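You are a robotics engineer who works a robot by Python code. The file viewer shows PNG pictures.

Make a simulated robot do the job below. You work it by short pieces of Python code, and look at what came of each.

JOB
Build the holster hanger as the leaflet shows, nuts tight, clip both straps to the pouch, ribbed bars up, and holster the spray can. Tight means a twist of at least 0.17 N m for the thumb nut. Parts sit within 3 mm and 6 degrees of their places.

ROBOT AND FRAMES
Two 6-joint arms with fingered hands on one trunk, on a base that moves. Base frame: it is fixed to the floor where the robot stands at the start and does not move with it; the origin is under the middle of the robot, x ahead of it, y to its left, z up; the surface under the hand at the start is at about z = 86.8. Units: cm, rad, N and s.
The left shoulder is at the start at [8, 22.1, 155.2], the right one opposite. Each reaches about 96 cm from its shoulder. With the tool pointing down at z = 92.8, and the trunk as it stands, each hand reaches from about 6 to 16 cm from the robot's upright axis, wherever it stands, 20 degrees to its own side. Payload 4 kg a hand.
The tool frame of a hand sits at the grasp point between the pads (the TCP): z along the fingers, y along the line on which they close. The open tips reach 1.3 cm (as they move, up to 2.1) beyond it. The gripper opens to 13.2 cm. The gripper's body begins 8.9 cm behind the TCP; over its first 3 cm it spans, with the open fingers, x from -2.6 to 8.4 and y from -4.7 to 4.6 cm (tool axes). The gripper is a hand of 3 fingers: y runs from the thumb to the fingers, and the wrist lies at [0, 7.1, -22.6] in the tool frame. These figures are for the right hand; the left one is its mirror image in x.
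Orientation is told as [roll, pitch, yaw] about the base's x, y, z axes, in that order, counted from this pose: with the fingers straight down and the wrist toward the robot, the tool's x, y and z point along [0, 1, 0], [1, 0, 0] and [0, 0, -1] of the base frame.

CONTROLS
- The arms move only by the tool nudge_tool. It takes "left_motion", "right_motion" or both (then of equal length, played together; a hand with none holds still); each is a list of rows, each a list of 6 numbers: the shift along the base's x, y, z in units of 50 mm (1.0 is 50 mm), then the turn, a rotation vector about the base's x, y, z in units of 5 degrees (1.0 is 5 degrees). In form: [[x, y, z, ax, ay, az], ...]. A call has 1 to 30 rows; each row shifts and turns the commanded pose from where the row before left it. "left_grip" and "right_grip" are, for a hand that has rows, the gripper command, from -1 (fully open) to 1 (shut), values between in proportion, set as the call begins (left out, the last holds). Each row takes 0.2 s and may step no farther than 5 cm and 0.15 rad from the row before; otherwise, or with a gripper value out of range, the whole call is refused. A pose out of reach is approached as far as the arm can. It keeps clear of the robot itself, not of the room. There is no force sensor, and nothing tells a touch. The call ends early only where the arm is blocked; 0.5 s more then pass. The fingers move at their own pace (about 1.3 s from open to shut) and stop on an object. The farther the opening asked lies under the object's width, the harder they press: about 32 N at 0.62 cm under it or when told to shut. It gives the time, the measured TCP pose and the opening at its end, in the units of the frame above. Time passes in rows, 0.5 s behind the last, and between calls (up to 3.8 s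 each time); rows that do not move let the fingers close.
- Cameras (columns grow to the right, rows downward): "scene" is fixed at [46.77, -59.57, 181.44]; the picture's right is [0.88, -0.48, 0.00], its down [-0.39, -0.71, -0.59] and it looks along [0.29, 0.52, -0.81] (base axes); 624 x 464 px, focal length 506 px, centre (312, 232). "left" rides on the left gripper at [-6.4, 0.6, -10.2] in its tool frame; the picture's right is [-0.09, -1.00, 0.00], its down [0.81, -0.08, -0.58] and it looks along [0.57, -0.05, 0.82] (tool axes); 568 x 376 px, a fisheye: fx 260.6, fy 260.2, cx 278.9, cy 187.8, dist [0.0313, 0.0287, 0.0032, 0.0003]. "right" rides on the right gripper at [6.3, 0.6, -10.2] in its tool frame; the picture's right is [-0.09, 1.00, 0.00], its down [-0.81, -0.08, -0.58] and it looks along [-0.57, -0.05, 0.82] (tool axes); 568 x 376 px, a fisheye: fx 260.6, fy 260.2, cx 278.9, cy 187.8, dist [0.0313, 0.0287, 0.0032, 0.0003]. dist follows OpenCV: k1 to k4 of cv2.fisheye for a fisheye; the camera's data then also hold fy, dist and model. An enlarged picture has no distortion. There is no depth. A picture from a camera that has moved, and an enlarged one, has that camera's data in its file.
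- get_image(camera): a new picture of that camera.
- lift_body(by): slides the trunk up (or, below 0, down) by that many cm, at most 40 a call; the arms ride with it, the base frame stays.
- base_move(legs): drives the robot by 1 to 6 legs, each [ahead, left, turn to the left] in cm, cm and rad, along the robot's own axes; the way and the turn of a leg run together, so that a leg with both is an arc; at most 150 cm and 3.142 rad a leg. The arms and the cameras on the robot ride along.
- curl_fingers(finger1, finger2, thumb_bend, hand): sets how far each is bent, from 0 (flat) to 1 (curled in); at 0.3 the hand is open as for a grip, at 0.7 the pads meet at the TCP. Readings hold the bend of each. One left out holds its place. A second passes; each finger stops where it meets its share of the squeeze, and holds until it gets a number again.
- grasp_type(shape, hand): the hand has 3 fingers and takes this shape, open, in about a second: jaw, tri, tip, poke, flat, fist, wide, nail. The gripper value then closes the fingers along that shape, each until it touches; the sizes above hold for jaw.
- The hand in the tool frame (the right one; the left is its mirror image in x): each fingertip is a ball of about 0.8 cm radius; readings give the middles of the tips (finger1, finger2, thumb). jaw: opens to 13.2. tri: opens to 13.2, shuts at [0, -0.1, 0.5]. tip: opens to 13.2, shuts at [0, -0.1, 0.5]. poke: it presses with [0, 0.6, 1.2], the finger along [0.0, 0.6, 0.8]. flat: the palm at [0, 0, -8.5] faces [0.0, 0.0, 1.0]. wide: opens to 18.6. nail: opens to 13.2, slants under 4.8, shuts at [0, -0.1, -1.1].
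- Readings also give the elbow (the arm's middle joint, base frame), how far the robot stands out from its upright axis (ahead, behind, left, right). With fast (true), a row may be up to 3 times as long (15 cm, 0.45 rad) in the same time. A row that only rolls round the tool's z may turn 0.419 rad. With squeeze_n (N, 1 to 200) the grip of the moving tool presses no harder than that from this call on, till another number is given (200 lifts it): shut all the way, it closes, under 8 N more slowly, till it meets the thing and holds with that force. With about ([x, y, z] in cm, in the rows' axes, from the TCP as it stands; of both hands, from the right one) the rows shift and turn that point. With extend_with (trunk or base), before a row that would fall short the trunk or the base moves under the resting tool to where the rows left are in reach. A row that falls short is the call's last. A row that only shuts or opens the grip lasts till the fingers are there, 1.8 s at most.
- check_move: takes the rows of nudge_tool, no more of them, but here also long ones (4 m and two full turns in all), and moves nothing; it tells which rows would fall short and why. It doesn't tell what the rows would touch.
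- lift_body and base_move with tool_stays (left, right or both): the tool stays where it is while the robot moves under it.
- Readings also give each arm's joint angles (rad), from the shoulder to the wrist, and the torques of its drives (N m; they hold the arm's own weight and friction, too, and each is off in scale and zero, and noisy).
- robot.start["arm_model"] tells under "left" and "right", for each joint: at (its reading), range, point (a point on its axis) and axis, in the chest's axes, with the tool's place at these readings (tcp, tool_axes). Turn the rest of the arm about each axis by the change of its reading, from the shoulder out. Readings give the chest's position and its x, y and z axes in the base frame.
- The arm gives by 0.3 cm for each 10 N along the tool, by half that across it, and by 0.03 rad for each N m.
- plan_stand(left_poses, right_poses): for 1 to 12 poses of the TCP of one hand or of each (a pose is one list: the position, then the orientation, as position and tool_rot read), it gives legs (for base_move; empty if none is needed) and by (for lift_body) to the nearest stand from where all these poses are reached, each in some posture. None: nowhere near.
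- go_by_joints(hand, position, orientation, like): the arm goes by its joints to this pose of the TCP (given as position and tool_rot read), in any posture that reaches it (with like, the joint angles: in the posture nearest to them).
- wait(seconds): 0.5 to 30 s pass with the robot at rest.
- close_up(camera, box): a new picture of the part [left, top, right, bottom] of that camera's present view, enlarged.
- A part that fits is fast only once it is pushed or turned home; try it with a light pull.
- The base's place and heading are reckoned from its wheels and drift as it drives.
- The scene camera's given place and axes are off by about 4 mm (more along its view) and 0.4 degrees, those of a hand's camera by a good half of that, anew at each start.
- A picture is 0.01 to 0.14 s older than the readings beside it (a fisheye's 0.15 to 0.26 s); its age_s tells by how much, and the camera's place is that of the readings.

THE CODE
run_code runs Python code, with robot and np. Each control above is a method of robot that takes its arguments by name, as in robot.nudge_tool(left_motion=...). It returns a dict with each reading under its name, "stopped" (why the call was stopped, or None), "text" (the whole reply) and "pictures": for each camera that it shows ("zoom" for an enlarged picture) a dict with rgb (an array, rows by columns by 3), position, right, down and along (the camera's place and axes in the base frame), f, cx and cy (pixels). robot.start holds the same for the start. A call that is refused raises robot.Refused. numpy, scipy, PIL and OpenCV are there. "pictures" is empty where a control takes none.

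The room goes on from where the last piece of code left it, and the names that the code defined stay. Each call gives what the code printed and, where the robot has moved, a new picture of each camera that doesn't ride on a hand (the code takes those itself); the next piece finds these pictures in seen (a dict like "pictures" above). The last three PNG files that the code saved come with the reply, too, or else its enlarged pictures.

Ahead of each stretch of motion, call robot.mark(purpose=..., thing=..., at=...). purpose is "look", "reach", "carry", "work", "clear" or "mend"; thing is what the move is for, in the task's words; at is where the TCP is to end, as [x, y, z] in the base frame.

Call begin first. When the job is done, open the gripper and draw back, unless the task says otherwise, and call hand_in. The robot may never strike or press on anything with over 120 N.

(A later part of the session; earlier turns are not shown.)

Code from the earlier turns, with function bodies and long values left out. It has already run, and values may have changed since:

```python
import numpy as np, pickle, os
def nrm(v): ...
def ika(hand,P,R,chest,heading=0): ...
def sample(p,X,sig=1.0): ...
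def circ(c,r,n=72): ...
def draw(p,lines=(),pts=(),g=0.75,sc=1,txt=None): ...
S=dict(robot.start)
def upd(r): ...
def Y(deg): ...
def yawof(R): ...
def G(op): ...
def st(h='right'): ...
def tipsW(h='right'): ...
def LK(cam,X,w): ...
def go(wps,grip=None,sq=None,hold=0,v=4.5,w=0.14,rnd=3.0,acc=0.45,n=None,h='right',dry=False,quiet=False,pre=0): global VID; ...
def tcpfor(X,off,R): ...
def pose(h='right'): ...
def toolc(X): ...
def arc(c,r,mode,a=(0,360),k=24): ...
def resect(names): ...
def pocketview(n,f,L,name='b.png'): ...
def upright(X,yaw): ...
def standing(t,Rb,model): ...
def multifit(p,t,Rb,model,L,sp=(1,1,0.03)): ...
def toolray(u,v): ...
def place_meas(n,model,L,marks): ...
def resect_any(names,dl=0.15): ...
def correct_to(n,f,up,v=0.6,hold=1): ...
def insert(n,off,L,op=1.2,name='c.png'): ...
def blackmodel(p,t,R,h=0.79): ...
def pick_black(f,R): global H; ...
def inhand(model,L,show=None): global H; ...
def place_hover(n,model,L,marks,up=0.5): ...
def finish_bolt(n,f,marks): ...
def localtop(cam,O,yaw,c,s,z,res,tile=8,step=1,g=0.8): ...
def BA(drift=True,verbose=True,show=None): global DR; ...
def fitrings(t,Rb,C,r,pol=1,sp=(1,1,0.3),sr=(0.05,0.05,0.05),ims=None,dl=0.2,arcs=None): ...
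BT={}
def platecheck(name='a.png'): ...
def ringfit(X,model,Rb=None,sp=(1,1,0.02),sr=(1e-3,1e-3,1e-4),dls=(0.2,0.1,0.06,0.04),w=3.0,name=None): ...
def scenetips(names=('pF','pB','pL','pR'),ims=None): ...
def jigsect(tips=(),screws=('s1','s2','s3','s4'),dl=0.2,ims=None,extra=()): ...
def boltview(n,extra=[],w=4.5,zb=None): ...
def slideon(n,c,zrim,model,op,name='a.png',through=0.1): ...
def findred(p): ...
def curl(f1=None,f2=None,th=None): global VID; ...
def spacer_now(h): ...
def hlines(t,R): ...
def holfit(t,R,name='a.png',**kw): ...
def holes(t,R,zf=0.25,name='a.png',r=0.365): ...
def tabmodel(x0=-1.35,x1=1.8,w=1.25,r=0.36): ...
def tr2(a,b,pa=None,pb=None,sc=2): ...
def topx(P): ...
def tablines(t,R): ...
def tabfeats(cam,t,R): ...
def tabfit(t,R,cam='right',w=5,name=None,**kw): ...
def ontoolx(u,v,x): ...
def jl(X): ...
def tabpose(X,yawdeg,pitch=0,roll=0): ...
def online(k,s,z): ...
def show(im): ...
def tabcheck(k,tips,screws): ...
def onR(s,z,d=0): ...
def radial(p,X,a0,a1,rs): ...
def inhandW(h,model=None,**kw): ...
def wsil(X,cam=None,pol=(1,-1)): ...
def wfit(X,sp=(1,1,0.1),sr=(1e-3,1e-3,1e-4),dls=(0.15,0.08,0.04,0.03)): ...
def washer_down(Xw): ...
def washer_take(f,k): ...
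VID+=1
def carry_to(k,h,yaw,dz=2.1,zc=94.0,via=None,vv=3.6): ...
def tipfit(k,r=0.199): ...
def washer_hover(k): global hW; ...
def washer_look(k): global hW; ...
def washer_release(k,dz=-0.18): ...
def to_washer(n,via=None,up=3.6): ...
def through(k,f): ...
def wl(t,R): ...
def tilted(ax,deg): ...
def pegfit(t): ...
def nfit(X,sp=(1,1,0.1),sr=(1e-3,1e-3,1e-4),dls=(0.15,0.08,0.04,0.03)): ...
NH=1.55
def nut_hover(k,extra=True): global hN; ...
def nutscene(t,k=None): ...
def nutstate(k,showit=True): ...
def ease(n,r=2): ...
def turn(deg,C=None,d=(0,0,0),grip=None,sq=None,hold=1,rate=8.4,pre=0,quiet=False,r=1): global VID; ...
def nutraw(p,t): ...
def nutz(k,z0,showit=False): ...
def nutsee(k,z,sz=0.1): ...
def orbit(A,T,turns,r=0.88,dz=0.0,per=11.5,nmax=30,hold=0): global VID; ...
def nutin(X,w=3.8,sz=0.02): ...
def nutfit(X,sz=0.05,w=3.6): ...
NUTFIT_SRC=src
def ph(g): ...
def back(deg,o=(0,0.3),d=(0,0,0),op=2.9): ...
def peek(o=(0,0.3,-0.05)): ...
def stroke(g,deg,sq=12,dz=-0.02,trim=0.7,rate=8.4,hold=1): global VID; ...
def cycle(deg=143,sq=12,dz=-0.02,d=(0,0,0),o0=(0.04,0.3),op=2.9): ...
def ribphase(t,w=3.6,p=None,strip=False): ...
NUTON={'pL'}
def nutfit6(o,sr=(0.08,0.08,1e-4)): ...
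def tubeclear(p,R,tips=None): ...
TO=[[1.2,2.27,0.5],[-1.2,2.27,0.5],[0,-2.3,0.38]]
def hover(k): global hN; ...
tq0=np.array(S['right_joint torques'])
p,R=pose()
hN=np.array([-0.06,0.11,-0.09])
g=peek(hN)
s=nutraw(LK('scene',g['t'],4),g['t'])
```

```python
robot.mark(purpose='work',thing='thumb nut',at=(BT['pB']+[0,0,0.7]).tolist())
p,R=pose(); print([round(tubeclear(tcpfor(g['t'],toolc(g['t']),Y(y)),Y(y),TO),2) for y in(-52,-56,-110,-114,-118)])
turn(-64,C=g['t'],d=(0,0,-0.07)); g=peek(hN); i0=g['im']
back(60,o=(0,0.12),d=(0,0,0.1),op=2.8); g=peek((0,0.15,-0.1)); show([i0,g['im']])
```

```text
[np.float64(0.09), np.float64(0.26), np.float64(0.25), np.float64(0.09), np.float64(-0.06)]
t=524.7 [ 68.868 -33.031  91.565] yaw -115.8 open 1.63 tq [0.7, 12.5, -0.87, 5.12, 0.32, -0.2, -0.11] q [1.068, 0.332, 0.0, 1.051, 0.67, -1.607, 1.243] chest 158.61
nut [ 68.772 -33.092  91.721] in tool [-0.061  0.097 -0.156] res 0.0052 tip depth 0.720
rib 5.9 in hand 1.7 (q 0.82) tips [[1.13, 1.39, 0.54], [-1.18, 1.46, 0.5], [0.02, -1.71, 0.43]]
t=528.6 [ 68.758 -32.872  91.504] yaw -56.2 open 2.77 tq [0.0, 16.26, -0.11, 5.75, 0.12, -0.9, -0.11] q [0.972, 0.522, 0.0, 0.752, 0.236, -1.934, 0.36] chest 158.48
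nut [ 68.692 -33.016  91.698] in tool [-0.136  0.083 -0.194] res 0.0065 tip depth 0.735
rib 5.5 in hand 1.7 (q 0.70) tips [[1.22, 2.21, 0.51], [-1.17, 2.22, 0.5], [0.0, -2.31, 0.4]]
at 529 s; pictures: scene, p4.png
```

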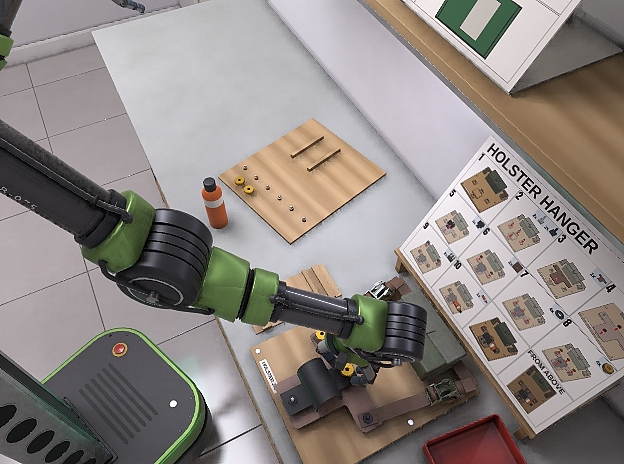

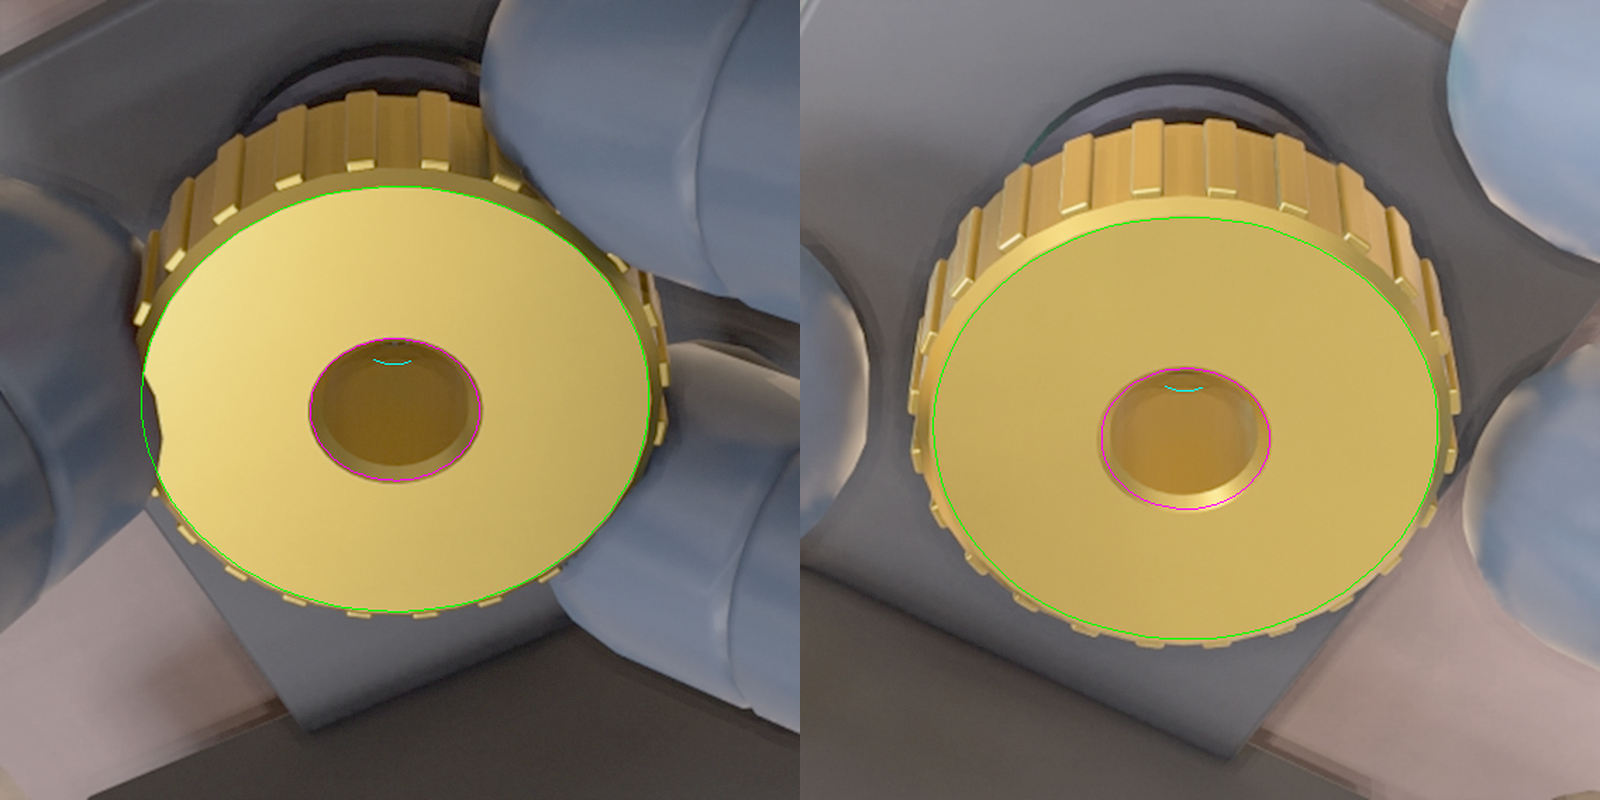

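```python
stroke(g,57,sq=10,dz=-0.1,trim=0.6); g=peek((-0.03,0.2,-0.2)); s=nutraw(LK('scene',g['t'],4),g['t']); print('top-tip',g['t']-BT['pB'],s['t']-BT['pB'],s['res'])
show([g['im'],draw(LK('scene',g['t'],8),[circ(s['t'],1.155)],g=0.6,sc=2)])
```

```text
t=531.3 [ 68.832 -32.86   91.335] yaw -113.18 open 1.75 tq [0.95, 13.32, -0.51, 5.7, 0.38, -0.6, -0.16] J7 1.208
nut [ 68.754 -33.057  91.635] in tool [ 0.004  0.213 -0.301] res 0.0076 tip depth 0.700
rib 5.9 in hand 14.1 (q 0.85) tips [[1.17, 1.58, 0.56], [-1.22, 1.61, 0.55], [-0.01, -1.58, 0.26]]
top-tip [-0.016  0.025  0.818] [0.066 0.099 0.818] 0.010201330751744342
at 531 s; pictures: scene, p5.png
```

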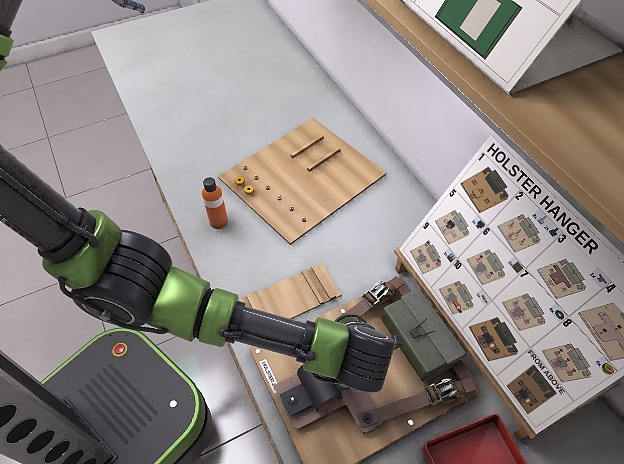

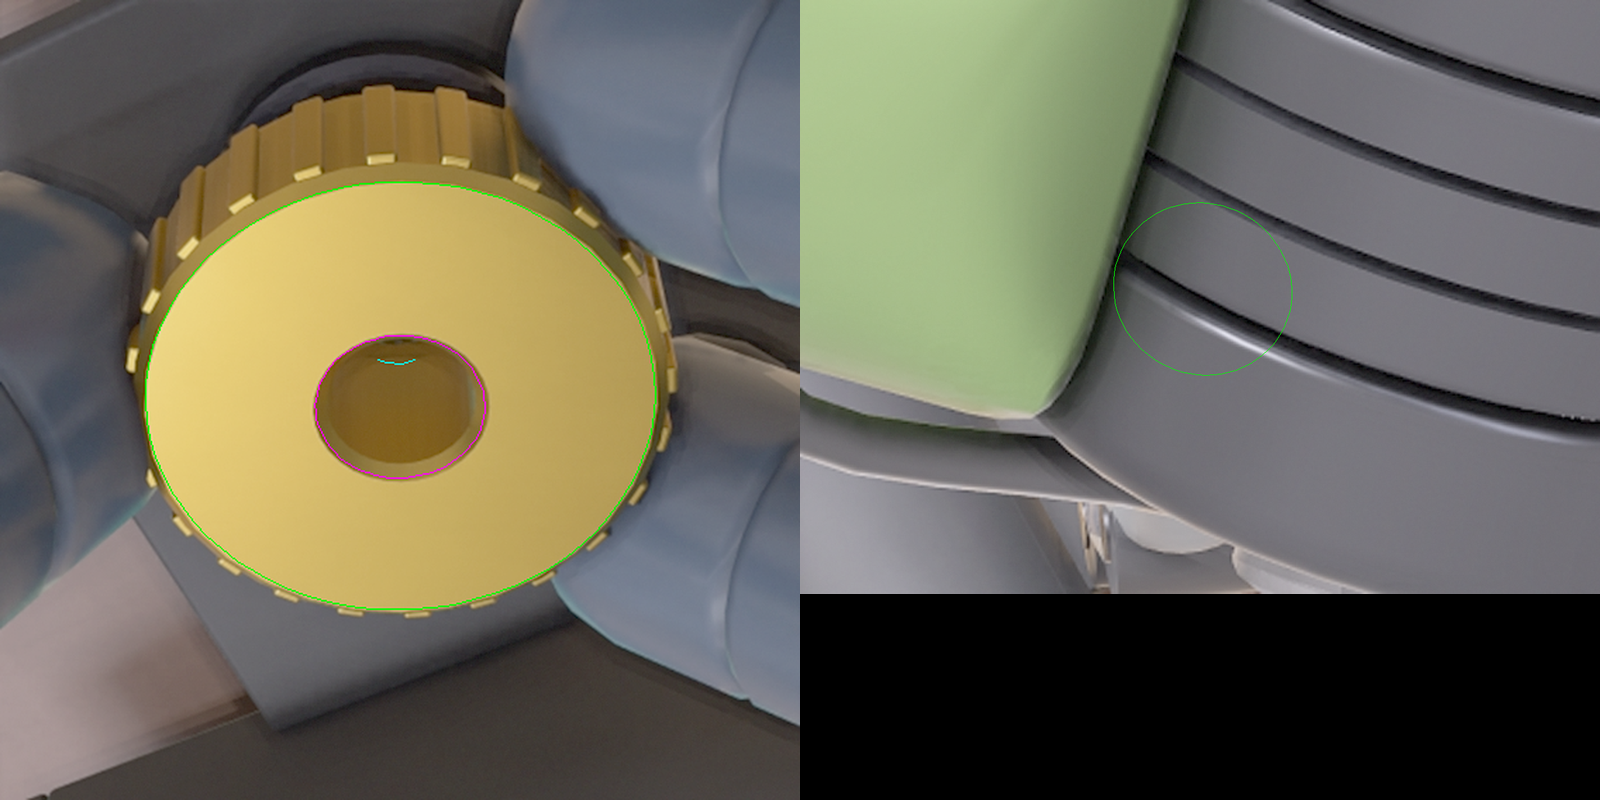

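```python
def tocrank(t,yaw,r=0.9,gap=0.25,op=2.8,mid=None):
    p,R=pose(); R1=Y(yaw); TH=np.array([0.0,-(op/2+0.85),0.38]); tp=np.r_[t[:2]-r*R1[:2,1],0]-R1@TH; tp[2]=t[2]+1.27+gap
    y0=yawof(R); W=[(np.r_[p[:2],tp[2]+0.1],Y(y0+(yaw-y0)*0.6 if mid is None else mid)),(tp,R1)]
    P,RR,mg=go(W,v=[0.9,0.9],rnd=0.5,dry=True); print('tube',min(tubeclear(a,b.as_matrix(),TO) for a,b in zip(P,RR)))
    go(W,v=[0.9,0.9],rnd=0.5,hold=1,grip=G(op),sq=200,pre=2,quiet=True); st()
tocrank(g['t'],-75)
def cranksee(k,z,w=5):
    X=np.r_[BT[k][:2],z]; g=nutfit(X,sz=0.15); T=tipsW()[2]; print('thumb-axis',T-g['t'],'r %.2f'%np.linalg.norm((T-g['t'])[:2]),'top-tip',g['t']-BT[k])
    return g,T
g,T=cranksee('pB',91.7); show([g['im'],draw(LK('scene',g['t'],6),[circ(g['t'],1.155)],g=0.6,sc=2)])
```

```text
rows 7 margin 0.1 can 35.1 every row is in reach
tube 0.0303922294409747
t=534.4 [ 69.081 -34.475  93.131] rpy [  0.06   0.11 -74.83] open 2.81 tips [[1.14, 2.27, 0.49], [-1.19, 2.21, 0.44], [0.0, -2.28, 0.34]] bend [0.62, 0.62, 0.61] chest [14.79, 10.88, 158.48]
nut [ 68.813 -33.075  91.788] in tool [ 0.106 -1.419  1.346] res 0.0037 tip depth 0.695
thumb-axis [-0.326  0.802  1.008] r 0.87 top-tip [0.043 0.007 0.97 ]
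at 534 s; pictures: scene, p6.png
```

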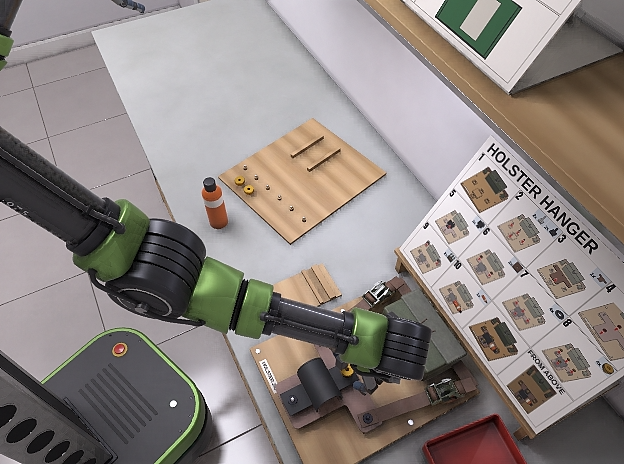

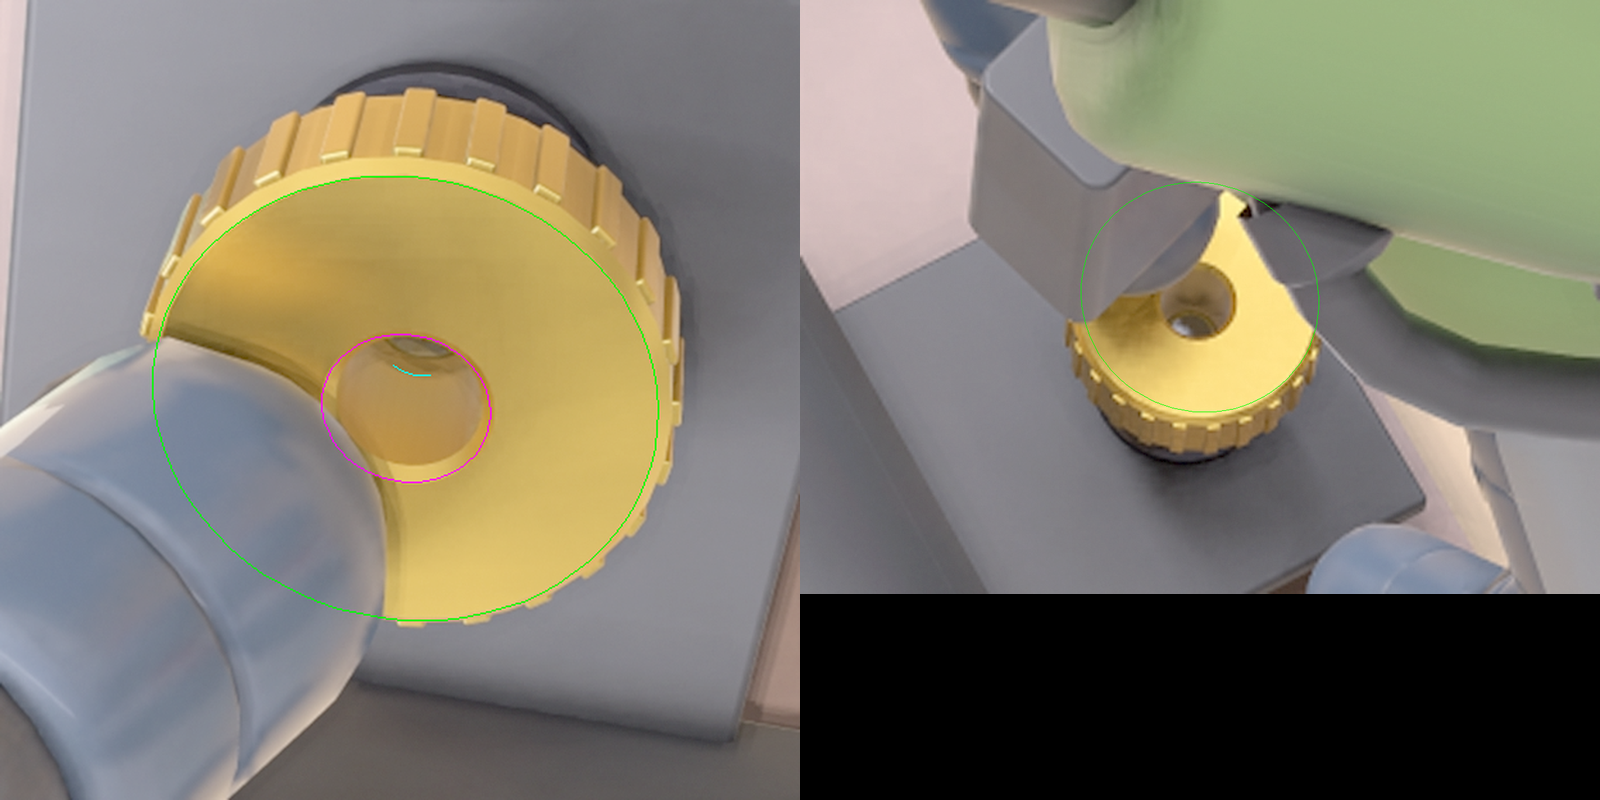

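```python
def tipdepth(t,p):
    u=nrm(np.r_[(t-p['position'])[:2],0]); a0=np.degrees(np.arctan2(u[1],u[0])); P,N,_=arc([0,0,0],0.199,0,a=(a0-30,a0+30),k=9); ds=np.arange(0.25,1.1,0.005); v=[]
    def yl(X): V=np.nan_to_num(sample(p,X[:,None],1.0))[:,0]; return ((V[:,0]-V[:,2])/(V[:,0]+V[:,2]+10)).mean()
    for d in ds: Xs=P+t-[0,0,d]; v.append(yl(Xs+0.02*N)-yl(Xs-0.02*N))
    i=int(np.argmax(v)); return ds[i],P+t-[0,0,ds[i]],v[i]
src=NUTFIT_SRC
i0_=src.index("    # depth"); i1_=src.index("    print('nut'")
src=src[:i0_]+"    d,Pd,q_=tipdepth(t,p)\n"+src[i1_:].replace("P+t-[0,0,d]","Pd").replace("'tip depth %.3f'%d","'tip depth %.3f (%.2f)'%(d,q_)")
exec(src); NUTFIT2=src
print(tipdepth(g['t'],LK('right',g['t'],3.6))[::2])
def crank(e,turns,r=0.95,dz=0.0,press=0.0,n=30):
    global VID
    r0=np.linalg.norm(e[:2]); a0=np.arctan2(e[1],e[0]); k=1 if press else 0; m=n-k
    s=np.r_[0,np.cumsum(ease(m,1))]; a=a0-2*np.pi*turns*s; rr=r0+(r-r0)*np.clip(s*turns*4,0,1)
    P=np.c_[rr*np.cos(a),rr*np.sin(a),dz*s-press*np.clip(0.6+s*turns*4,0,1)]
    if k: P=np.r_[[[e[0],e[1],0]],P]
    rows=np.c_[np.diff(P,axis=0)/5,np.zeros((len(P)-1,3))]
    ck=robot.check_move(right_motion=rows.tolist())['text'].split('\n')[0]; assert 'every row' in ck,ck
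    upd(robot.nudge_tool(right_motion=rows.tolist())); VID+=1
    print('t=%.1f'%S['time_s'],pose()[0],'open',S['right_opening'],'tq',S['right_joint torques'],'chest',S['chest position'][2],'thumb',S['right_fingertips'][2])
    return P[-1]
ZC=pose()[0][2]; e=crank(T-g['t'],3,r=0.95,dz=-0.12,press=0.36); ZC+=e[2]; print('commanded z',ZC)
g,T=cranksee('pB',91.6); show([g['im'],draw(LK('scene',g['t'],6),[circ(g['t'],1.155)],g=0.6,sc=2)])
```

```text
(np.float64(0.9050000000000006), np.float32(0.15122813))
t=541.0 [ 69.097 -34.497  93.141] open 2.75 tq [-0.43, 13.73, -0.75, 4.59, 0.11, -0.64, -0.16] chest 158.58 thumb [0.01, -2.16, 0.33]
commanded z 92.65102984791795
nut [ 69.062 -32.923  91.71 ] in tool [ 0.371 -1.524  1.437] res 0.0046 tip depth 1.090 (0.03)
thumb-axis [-0.514  0.516  1.108] r 0.73 top-tip [0.292 0.159 0.893]
at 541 s; pictures: scene, p7.png
```

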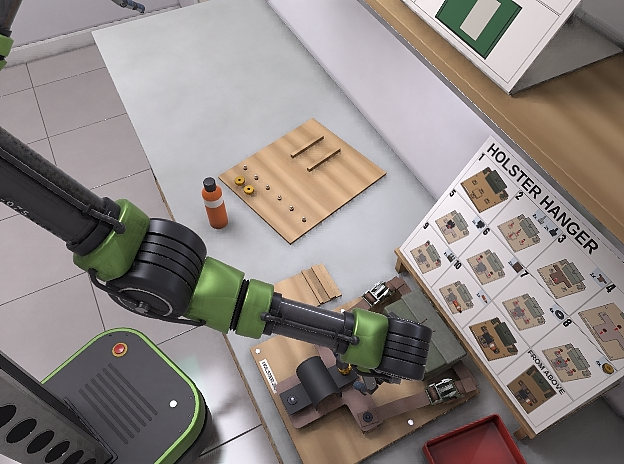

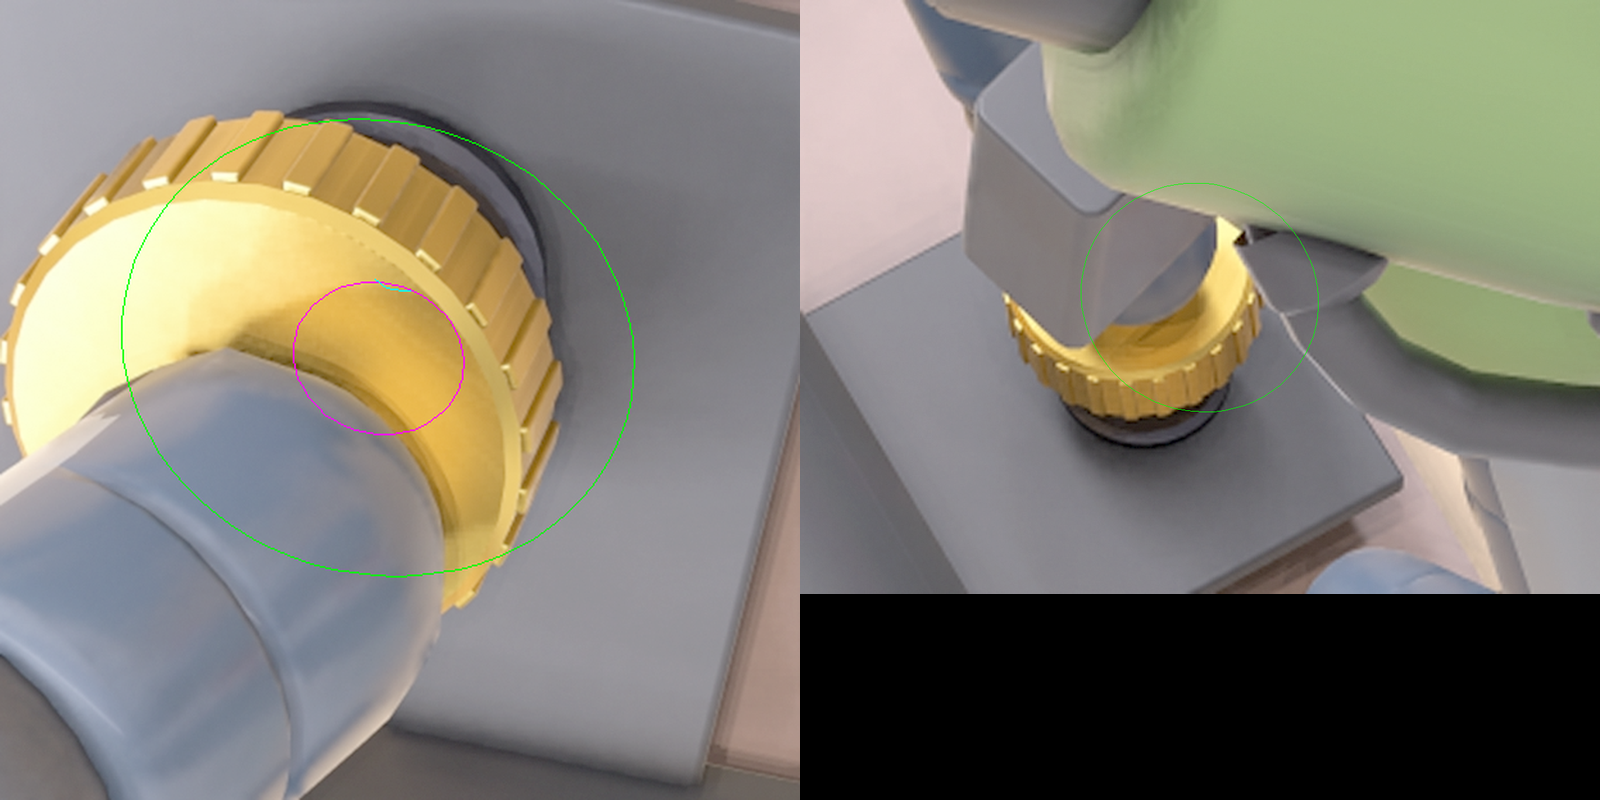

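```python
p,R=pose(); off=p[2]-ZC; print(off)
R1=Y(-60); tp=np.r_[68.79,-33.08,93.6+off]
robot.mark(purpose='mend',thing='thumb nut',at=[68.8,-33.1,93.6])
go([(p+[0.12,-0.35,0.3],R),(p+[0.1,-0.35,off+0.5],R),(tp,R1)],v=[0.25,0.5,0.8],rnd=0.2,hold=1)
g=nutfit(np.r_[BT['pB'][:2],91.7],sz=0.15); print(g['t']-BT['pB']); show([g['im'],draw(LK('scene',g['t'],14),[circ(g['t'],1.155)],g=0.6,sc=2)])
```

```text
0.4899867723936637
rows 8 margin 0.0 can 36.3 every row is in reach
t=543.3 at [ 68.686 -32.988  93.845] err [-0.104  0.092 -0.245] rot err [ 0.2   0.22 -0.03] yaw -60.0 open 2.78 chest z 158.49
nut [ 68.857 -32.921  92.118] in tool [0.185 0.035 1.727] res 0.0026 tip depth 0.860 (0.16)
[0.087 0.162 1.3  ]
at 543 s; pictures: scene, p8.png
```

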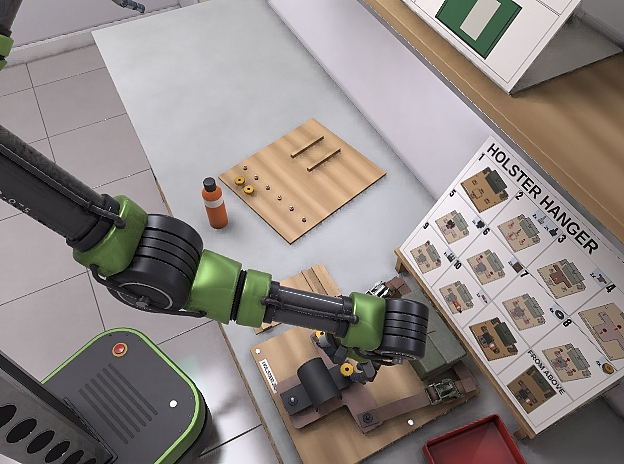

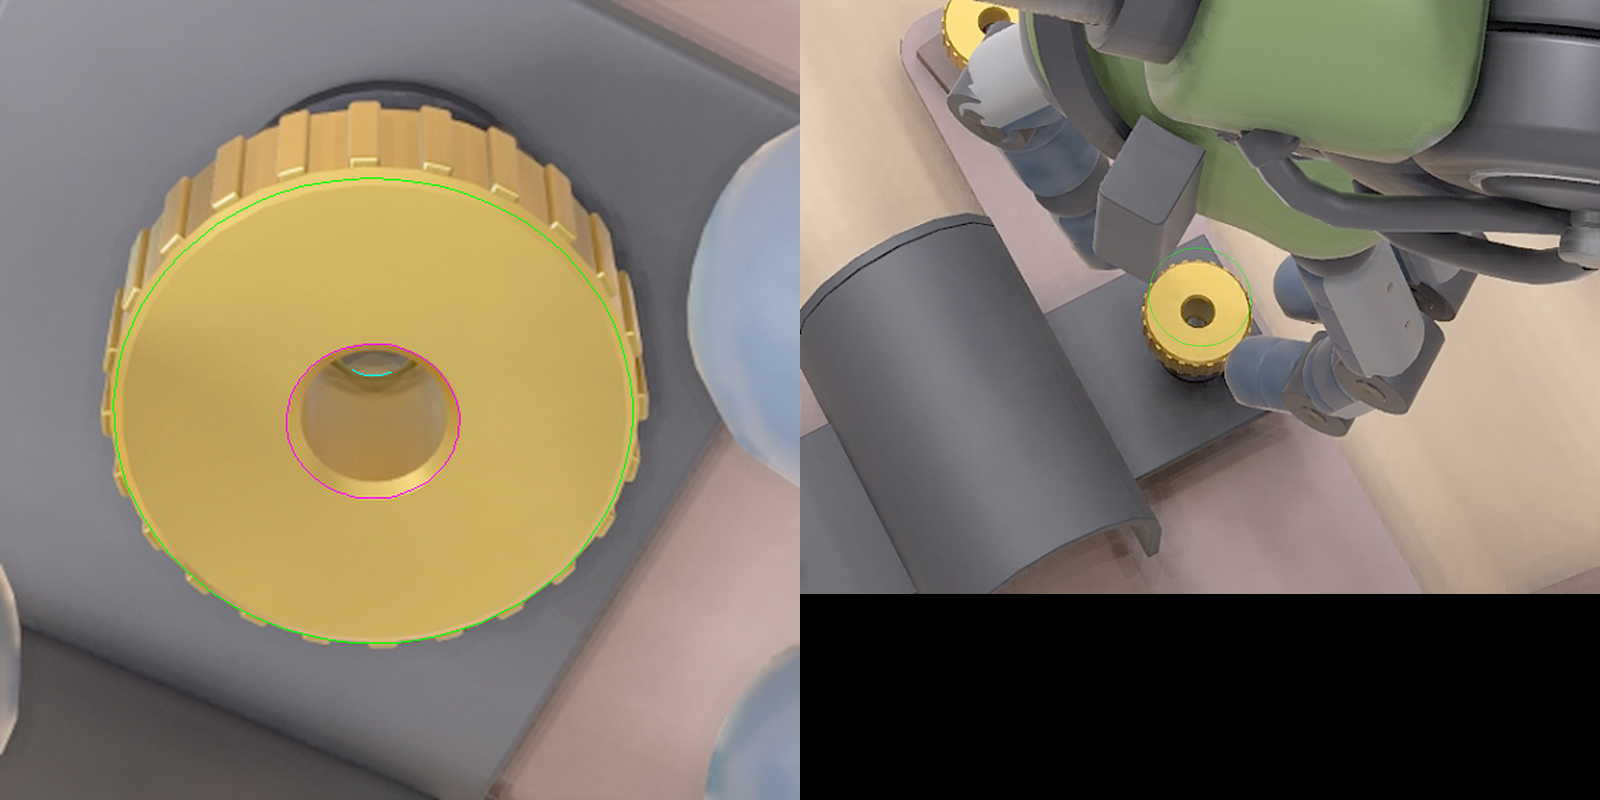

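```python
robot.mark(purpose='work',thing='thumb nut',at=[68.8,-33.1,92.7])
curl(0.695,0.695,0.665)
for k in('pB','pF','pR'):
    for z in(0.85+1.05,0.85+1.7):
        print(k,z,' '.join('%d:%.2f'%(y,ika('right',BT[k]+[0,0,z],Y(y),np.array([14.65,10.95,158.5]),0.344)[0][1]) for y in list(range(-210,-180,5))+list(range(-100,-10,10)) if ika('right',BT[k]+[0,0,z],Y(y),np.array([14.65,10.95,158.5]),0.344)))
g=nutfit(np.r_[BT['pB'][:2],91.7],sz=0.03); print(g['t']-BT['pB']); show([g['im'],draw(LK('scene',g['t'],7),[circ(g['t'],1.155)],g=0.6,sc=2)])
```

```text
t=544.1 [ 68.699 -32.972  93.836] rpy [  0.     0.34 -59.87] open 1.29 tips [[1.26, 0.99, 0.45], [-1.3, 1.06, 0.47], [0.01, -1.5, 0.43]] bend [0.69, 0.69, 0.66] chest [14.75, 10.97, 158.49]
pB 1.9 -210:-0.06 -205:0.08 -200:0.22 -195:0.35 -190:0.48 -185:0.59 -100:0.25 -90:0.18 -80:0.13 -70:0.08 -60:0.05 -50:0.03 -40:0.02 -30:0.02 -20:0.02
pB 2.55 -210:-0.06 -205:0.08 -200:0.22 -195:0.34 -190:0.47 -185:0.58 -100:0.23 -90:0.16 -80:0.11 -70:0.06 -60:0.03 -50:0.00 -40:-0.01 -30:-0.01 -20:-0.00
pF 1.9 -210:0.19 -205:0.33 -200:0.46 -195:0.58 -190:0.68 -185:0.67 -100:0.08 -90:0.01 -80:-0.05 -70:-0.10 -60:-0.13 -50:-0.15 -40:-0.16 -30:-0.15 -20:-0.12
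pF 2.55 -210:0.19 -205:0.32 -200:0.45 -195:0.57 -190:0.68 -185:0.67 -100:0.06 -90:-0.01 -80:-0.07 -70:-0.12 -60:-0.15 -50:-0.17 -40:-0.18 -30:-0.17 -20:-0.14
pR 1.9 -210:0.20 -205:0.34 -200:0.47 -195:0.59 -190:0.70 -185:0.70 -100:0.36
pR 2.55 -210:0.19 -205:0.33 -200:0.46 -195:0.58 -190:0.69 -185:0.70 -100:0.32 -90:0.30
nut [ 68.673 -33.071  91.707] in tool [-0.071  0.083  2.128] res 0.0039 tip depth 0.900 (0.09)
[-0.097  0.011  0.889]
at 544 s; pictures: scene, p9.png
```

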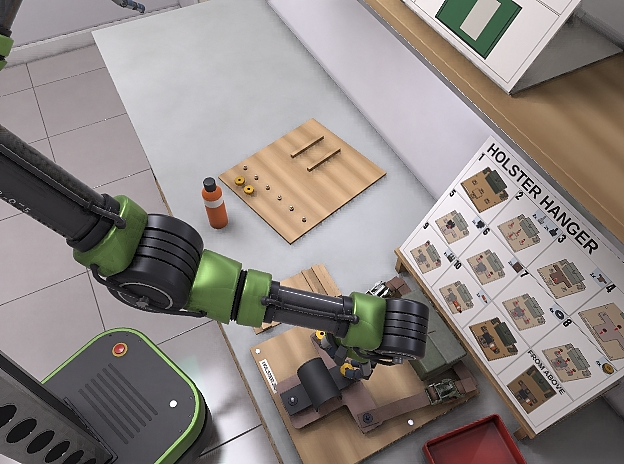

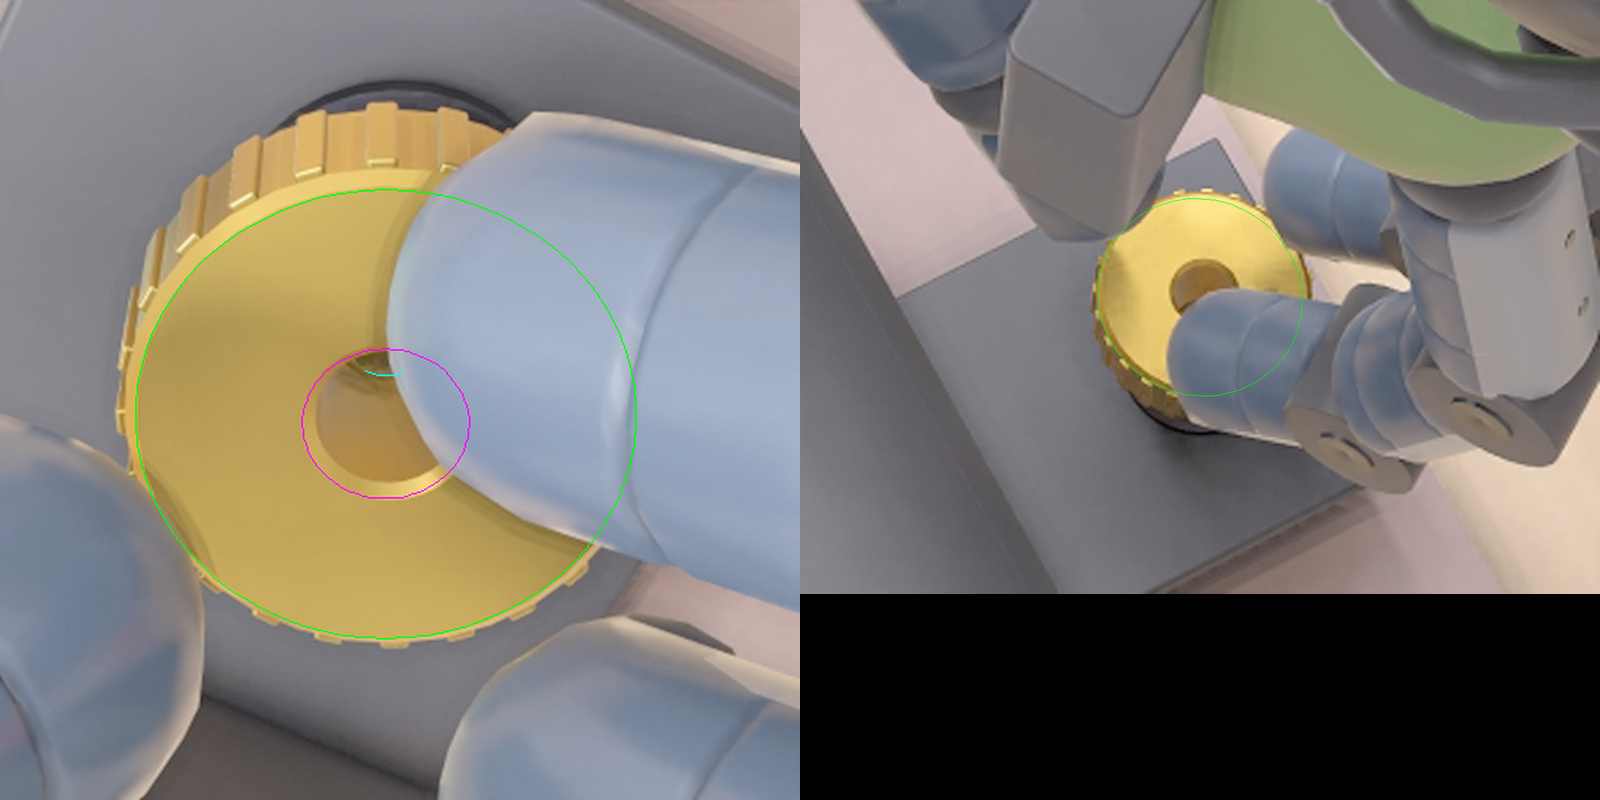

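```python
TP=[[1.2,1.02,0.47],[-1.2,1.02,0.47],[0,-1.5,0.42]]
for z in(92.85,92.45): print(z,min(tubeclear(np.r_[BT['pB'][:2],z],Y(y),TP) for y in range(-205,-50,5)))
p,R=pose(); tq0=np.array(S['right_joint torques']); tp=p+R@[-0.06,0.04,0]; tp[2]=92.64
go([(tp,Y(-55))],v=0.4,hold=1); print(np.array(S['right_joint torques'])-tq0); st()
def look2(k,z,sz=0.05):
    g=nutfit(np.r_[BT[k][:2],z],sz=sz); print('top-tip',g['t']-BT[k],ph(g)); return g
g=look2('pB',91.7); show([g['im'],draw(LK('scene',g['t'],7),[circ(g['t'],1.155)],g=0.6,sc=2)])
```

```text
92.85 0.6847821890124127
92.45 0.4276133293196288
rows 6 margin 0.0 can 36.1 every row is in reach
t=545.9 at [ 68.822 -33.036  93.128] err [0.155 0.001 0.488] rot err [-0.61 -0.3   0.01] yaw -55.0 open 1.17 chest z 158.56
[-0.62 -5.64 -1.07 -2.71 -0.03  0.66 -0.19]
t=545.9 [ 68.822 -33.036  93.128] rpy [ -0.17  -0.57 -54.95] open 1.17 tips [[1.22, 0.91, 0.65], [-1.2, 0.8, 0.55], [0.01, -1.5, 0.43]] bend [0.69, 0.7, 0.66] chest [14.52, 11.15, 158.56]
nut [ 68.748 -32.974  91.709] in tool [-0.023 -0.11   1.417] res 0.0055 tip depth 0.885 (0.15)
top-tip [-0.022  0.108  0.892] rib 13.4 in hand 8.4 (q 0.32)
at 546 s; pictures: scene, p10.png
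```

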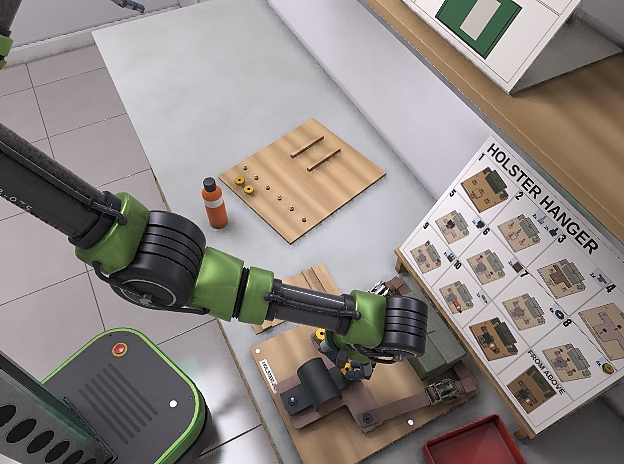

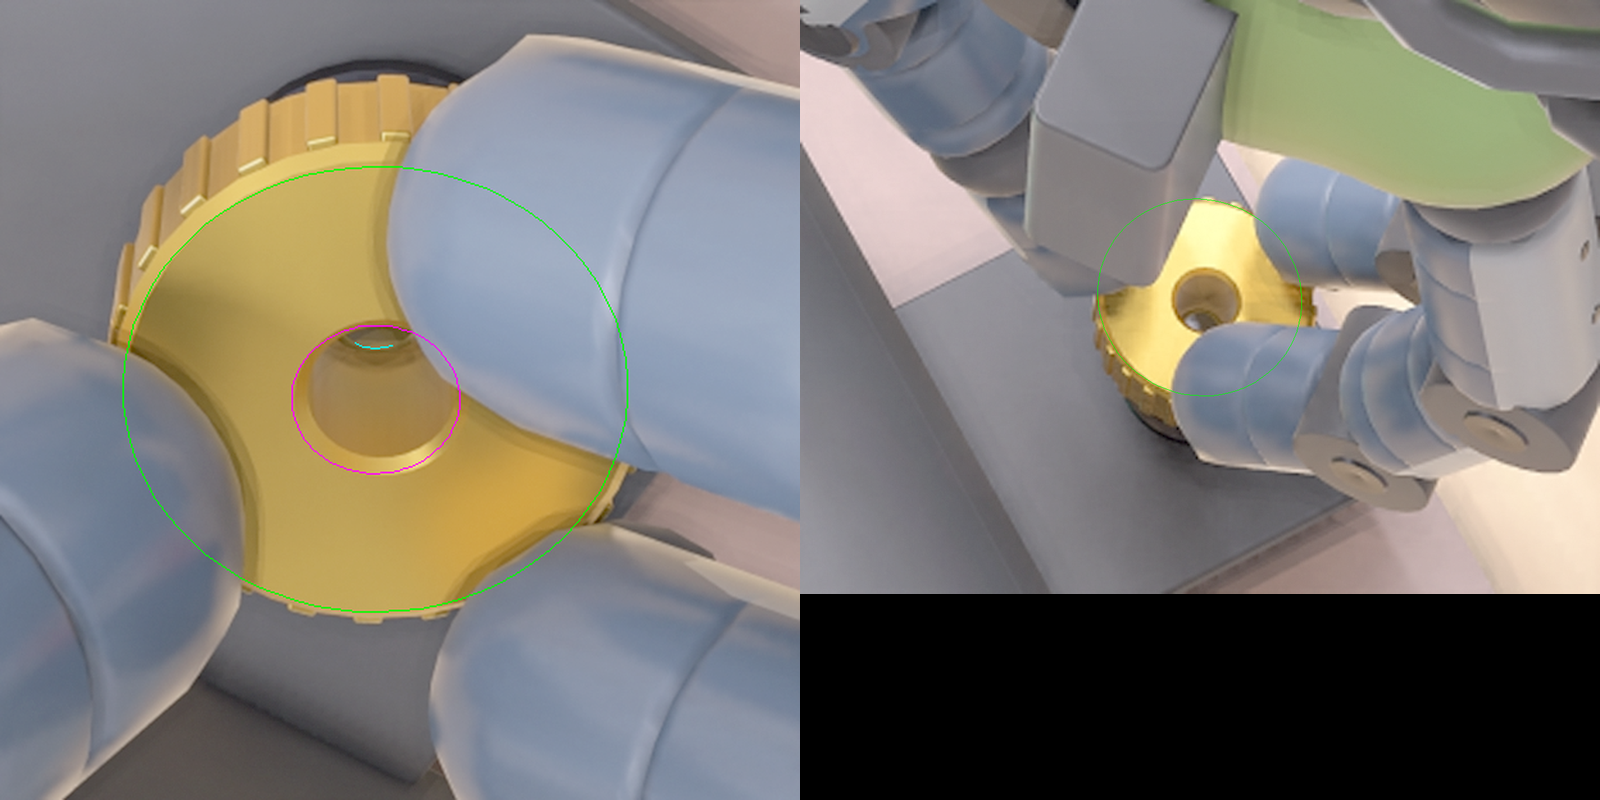

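```python
def rollrows(deg,rate):
    n=2
    while (abs(deg)*ease(n,1)).max()>rate: n+=1
    rows=np.zeros((n,6)); rows[:,5]=deg*ease(n,1)/5; return rows
def sh(x,y,z): return np.array([[x/5,y/5,z/5,0,0,0]])
def runrows(rows,**kw):
    global VID
    rows=np.concatenate(rows); assert len(rows)<=30,len(rows)
    ck=robot.check_move(right_motion=rows.tolist())['text'].split('\n')[0]; assert 'every row' in ck,ck
    upd(robot.nudge_tool(right_motion=rows.tolist(),**kw)); VID+=1; p,R=pose()
    print('t=%.1f'%S['time_s'],p,'yaw %.1f'%yawof(R),'tq',S['right_joint torques'],'tips',S['right_fingertips'],'chest',S['chest position'][2])
i0=g['im']
runrows([sh(0,0,0.14),rollrows(-145,14.5),sh(0,0,0)])
g=look2('pB',91.68); show([i0,g['im']])
```

```text
t=549.0 [ 68.668 -33.107  92.914] yaw 160.2 tq [-1.33, 9.4, -0.5, 6.99, 0.3, 0.49, 0.06] tips [[1.22, 0.91, 0.65], [-1.17, 1.04, 0.48], [0.06, -1.55, 0.55]] chest 158.46
nut [ 68.828 -33.024  91.694] in tool [-0.136 -0.126  1.219] res 0.0072 tip depth 0.900 (0.19)
top-tip [0.058 0.059 0.877] rib 2.6 in hand 7.4 (q 0.89)
at 549 s; pictures: scene, p11.png
```

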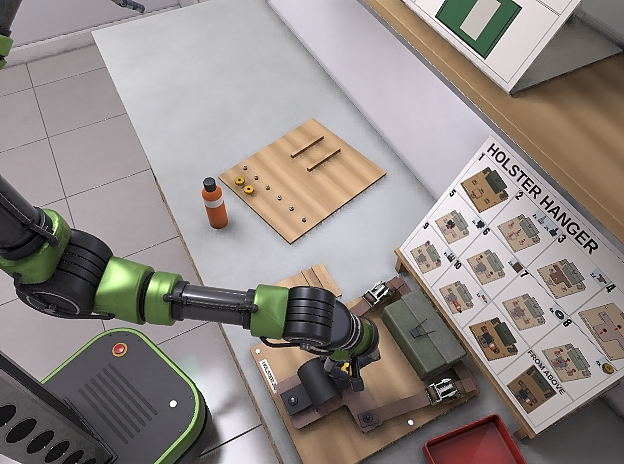

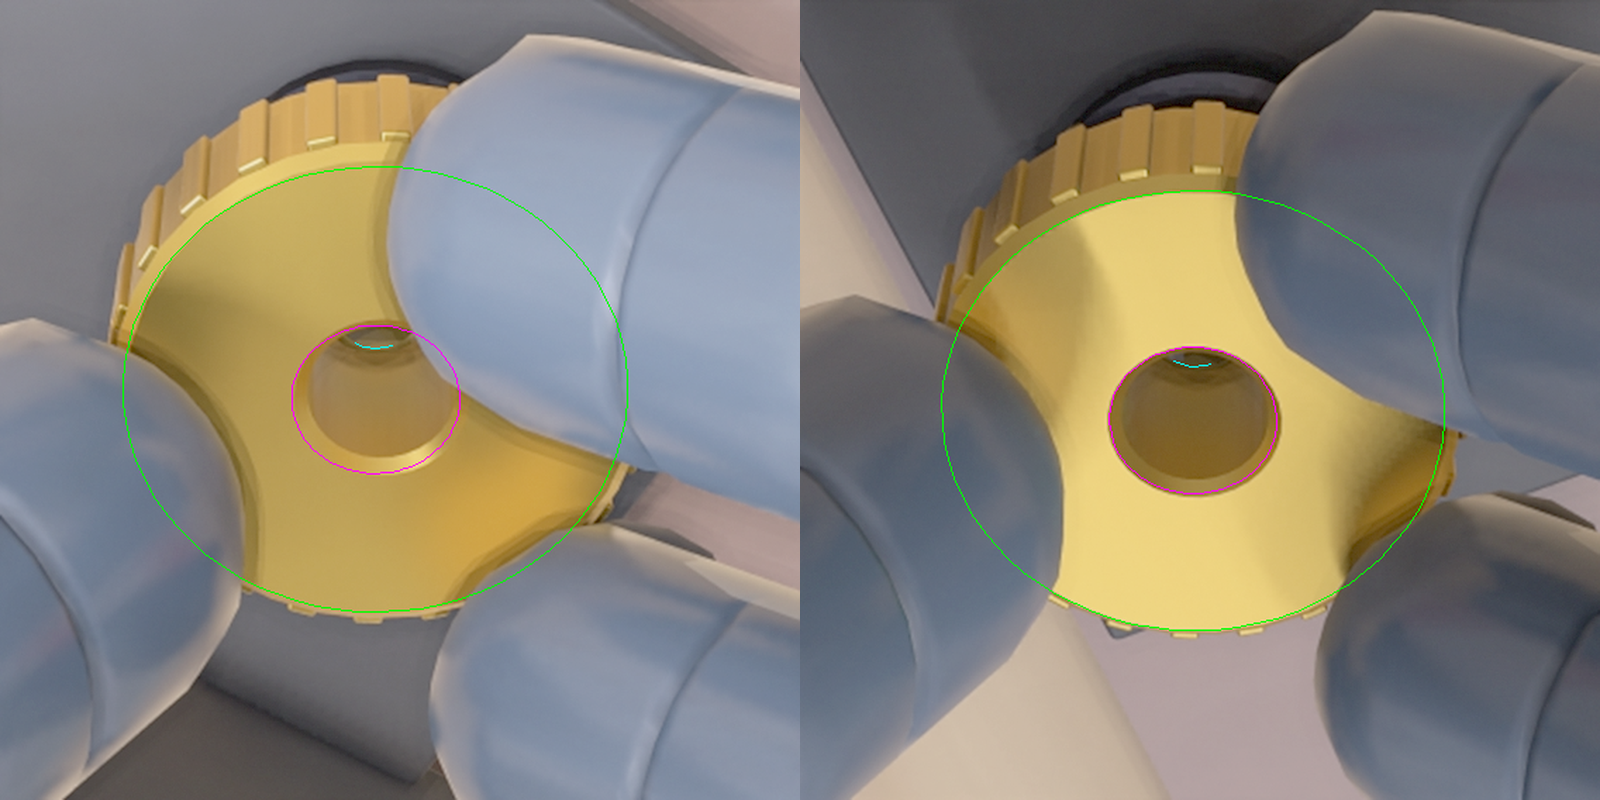

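```python
UP=0.75
runrows([sh(0,0,UP),rollrows(142,23.5),sh(0,0,-UP-0.02),rollrows(-144,14.5),sh(0,0,UP),rollrows(144,23.5)])
g=look2('pB',91.65); show([g['im'],draw(LK('scene',g['t'],7),[circ(g['t'],1.155)],g=0.6,sc=2)])
```

```text
t=555.7 [ 68.537 -32.948  93.533] yaw -58.2 tq [0.35, 16.3, -0.88, 5.8, 0.03, -0.74, -0.16] tips [[1.27, 1.0, 0.53], [-1.2, 1.04, 0.51], [-0.01, -1.46, 0.33]] chest 158.45
nut [ 68.549 -33.007  91.678] in tool [-0.02   0.049  1.856] res 0.0054 tip depth 0.875 (0.15)
top-tip [-0.221  0.075  0.86 ] rib 9.7 in hand 7.8 (q 0.75)
at 556 s; pictures: scene, p0.png
```

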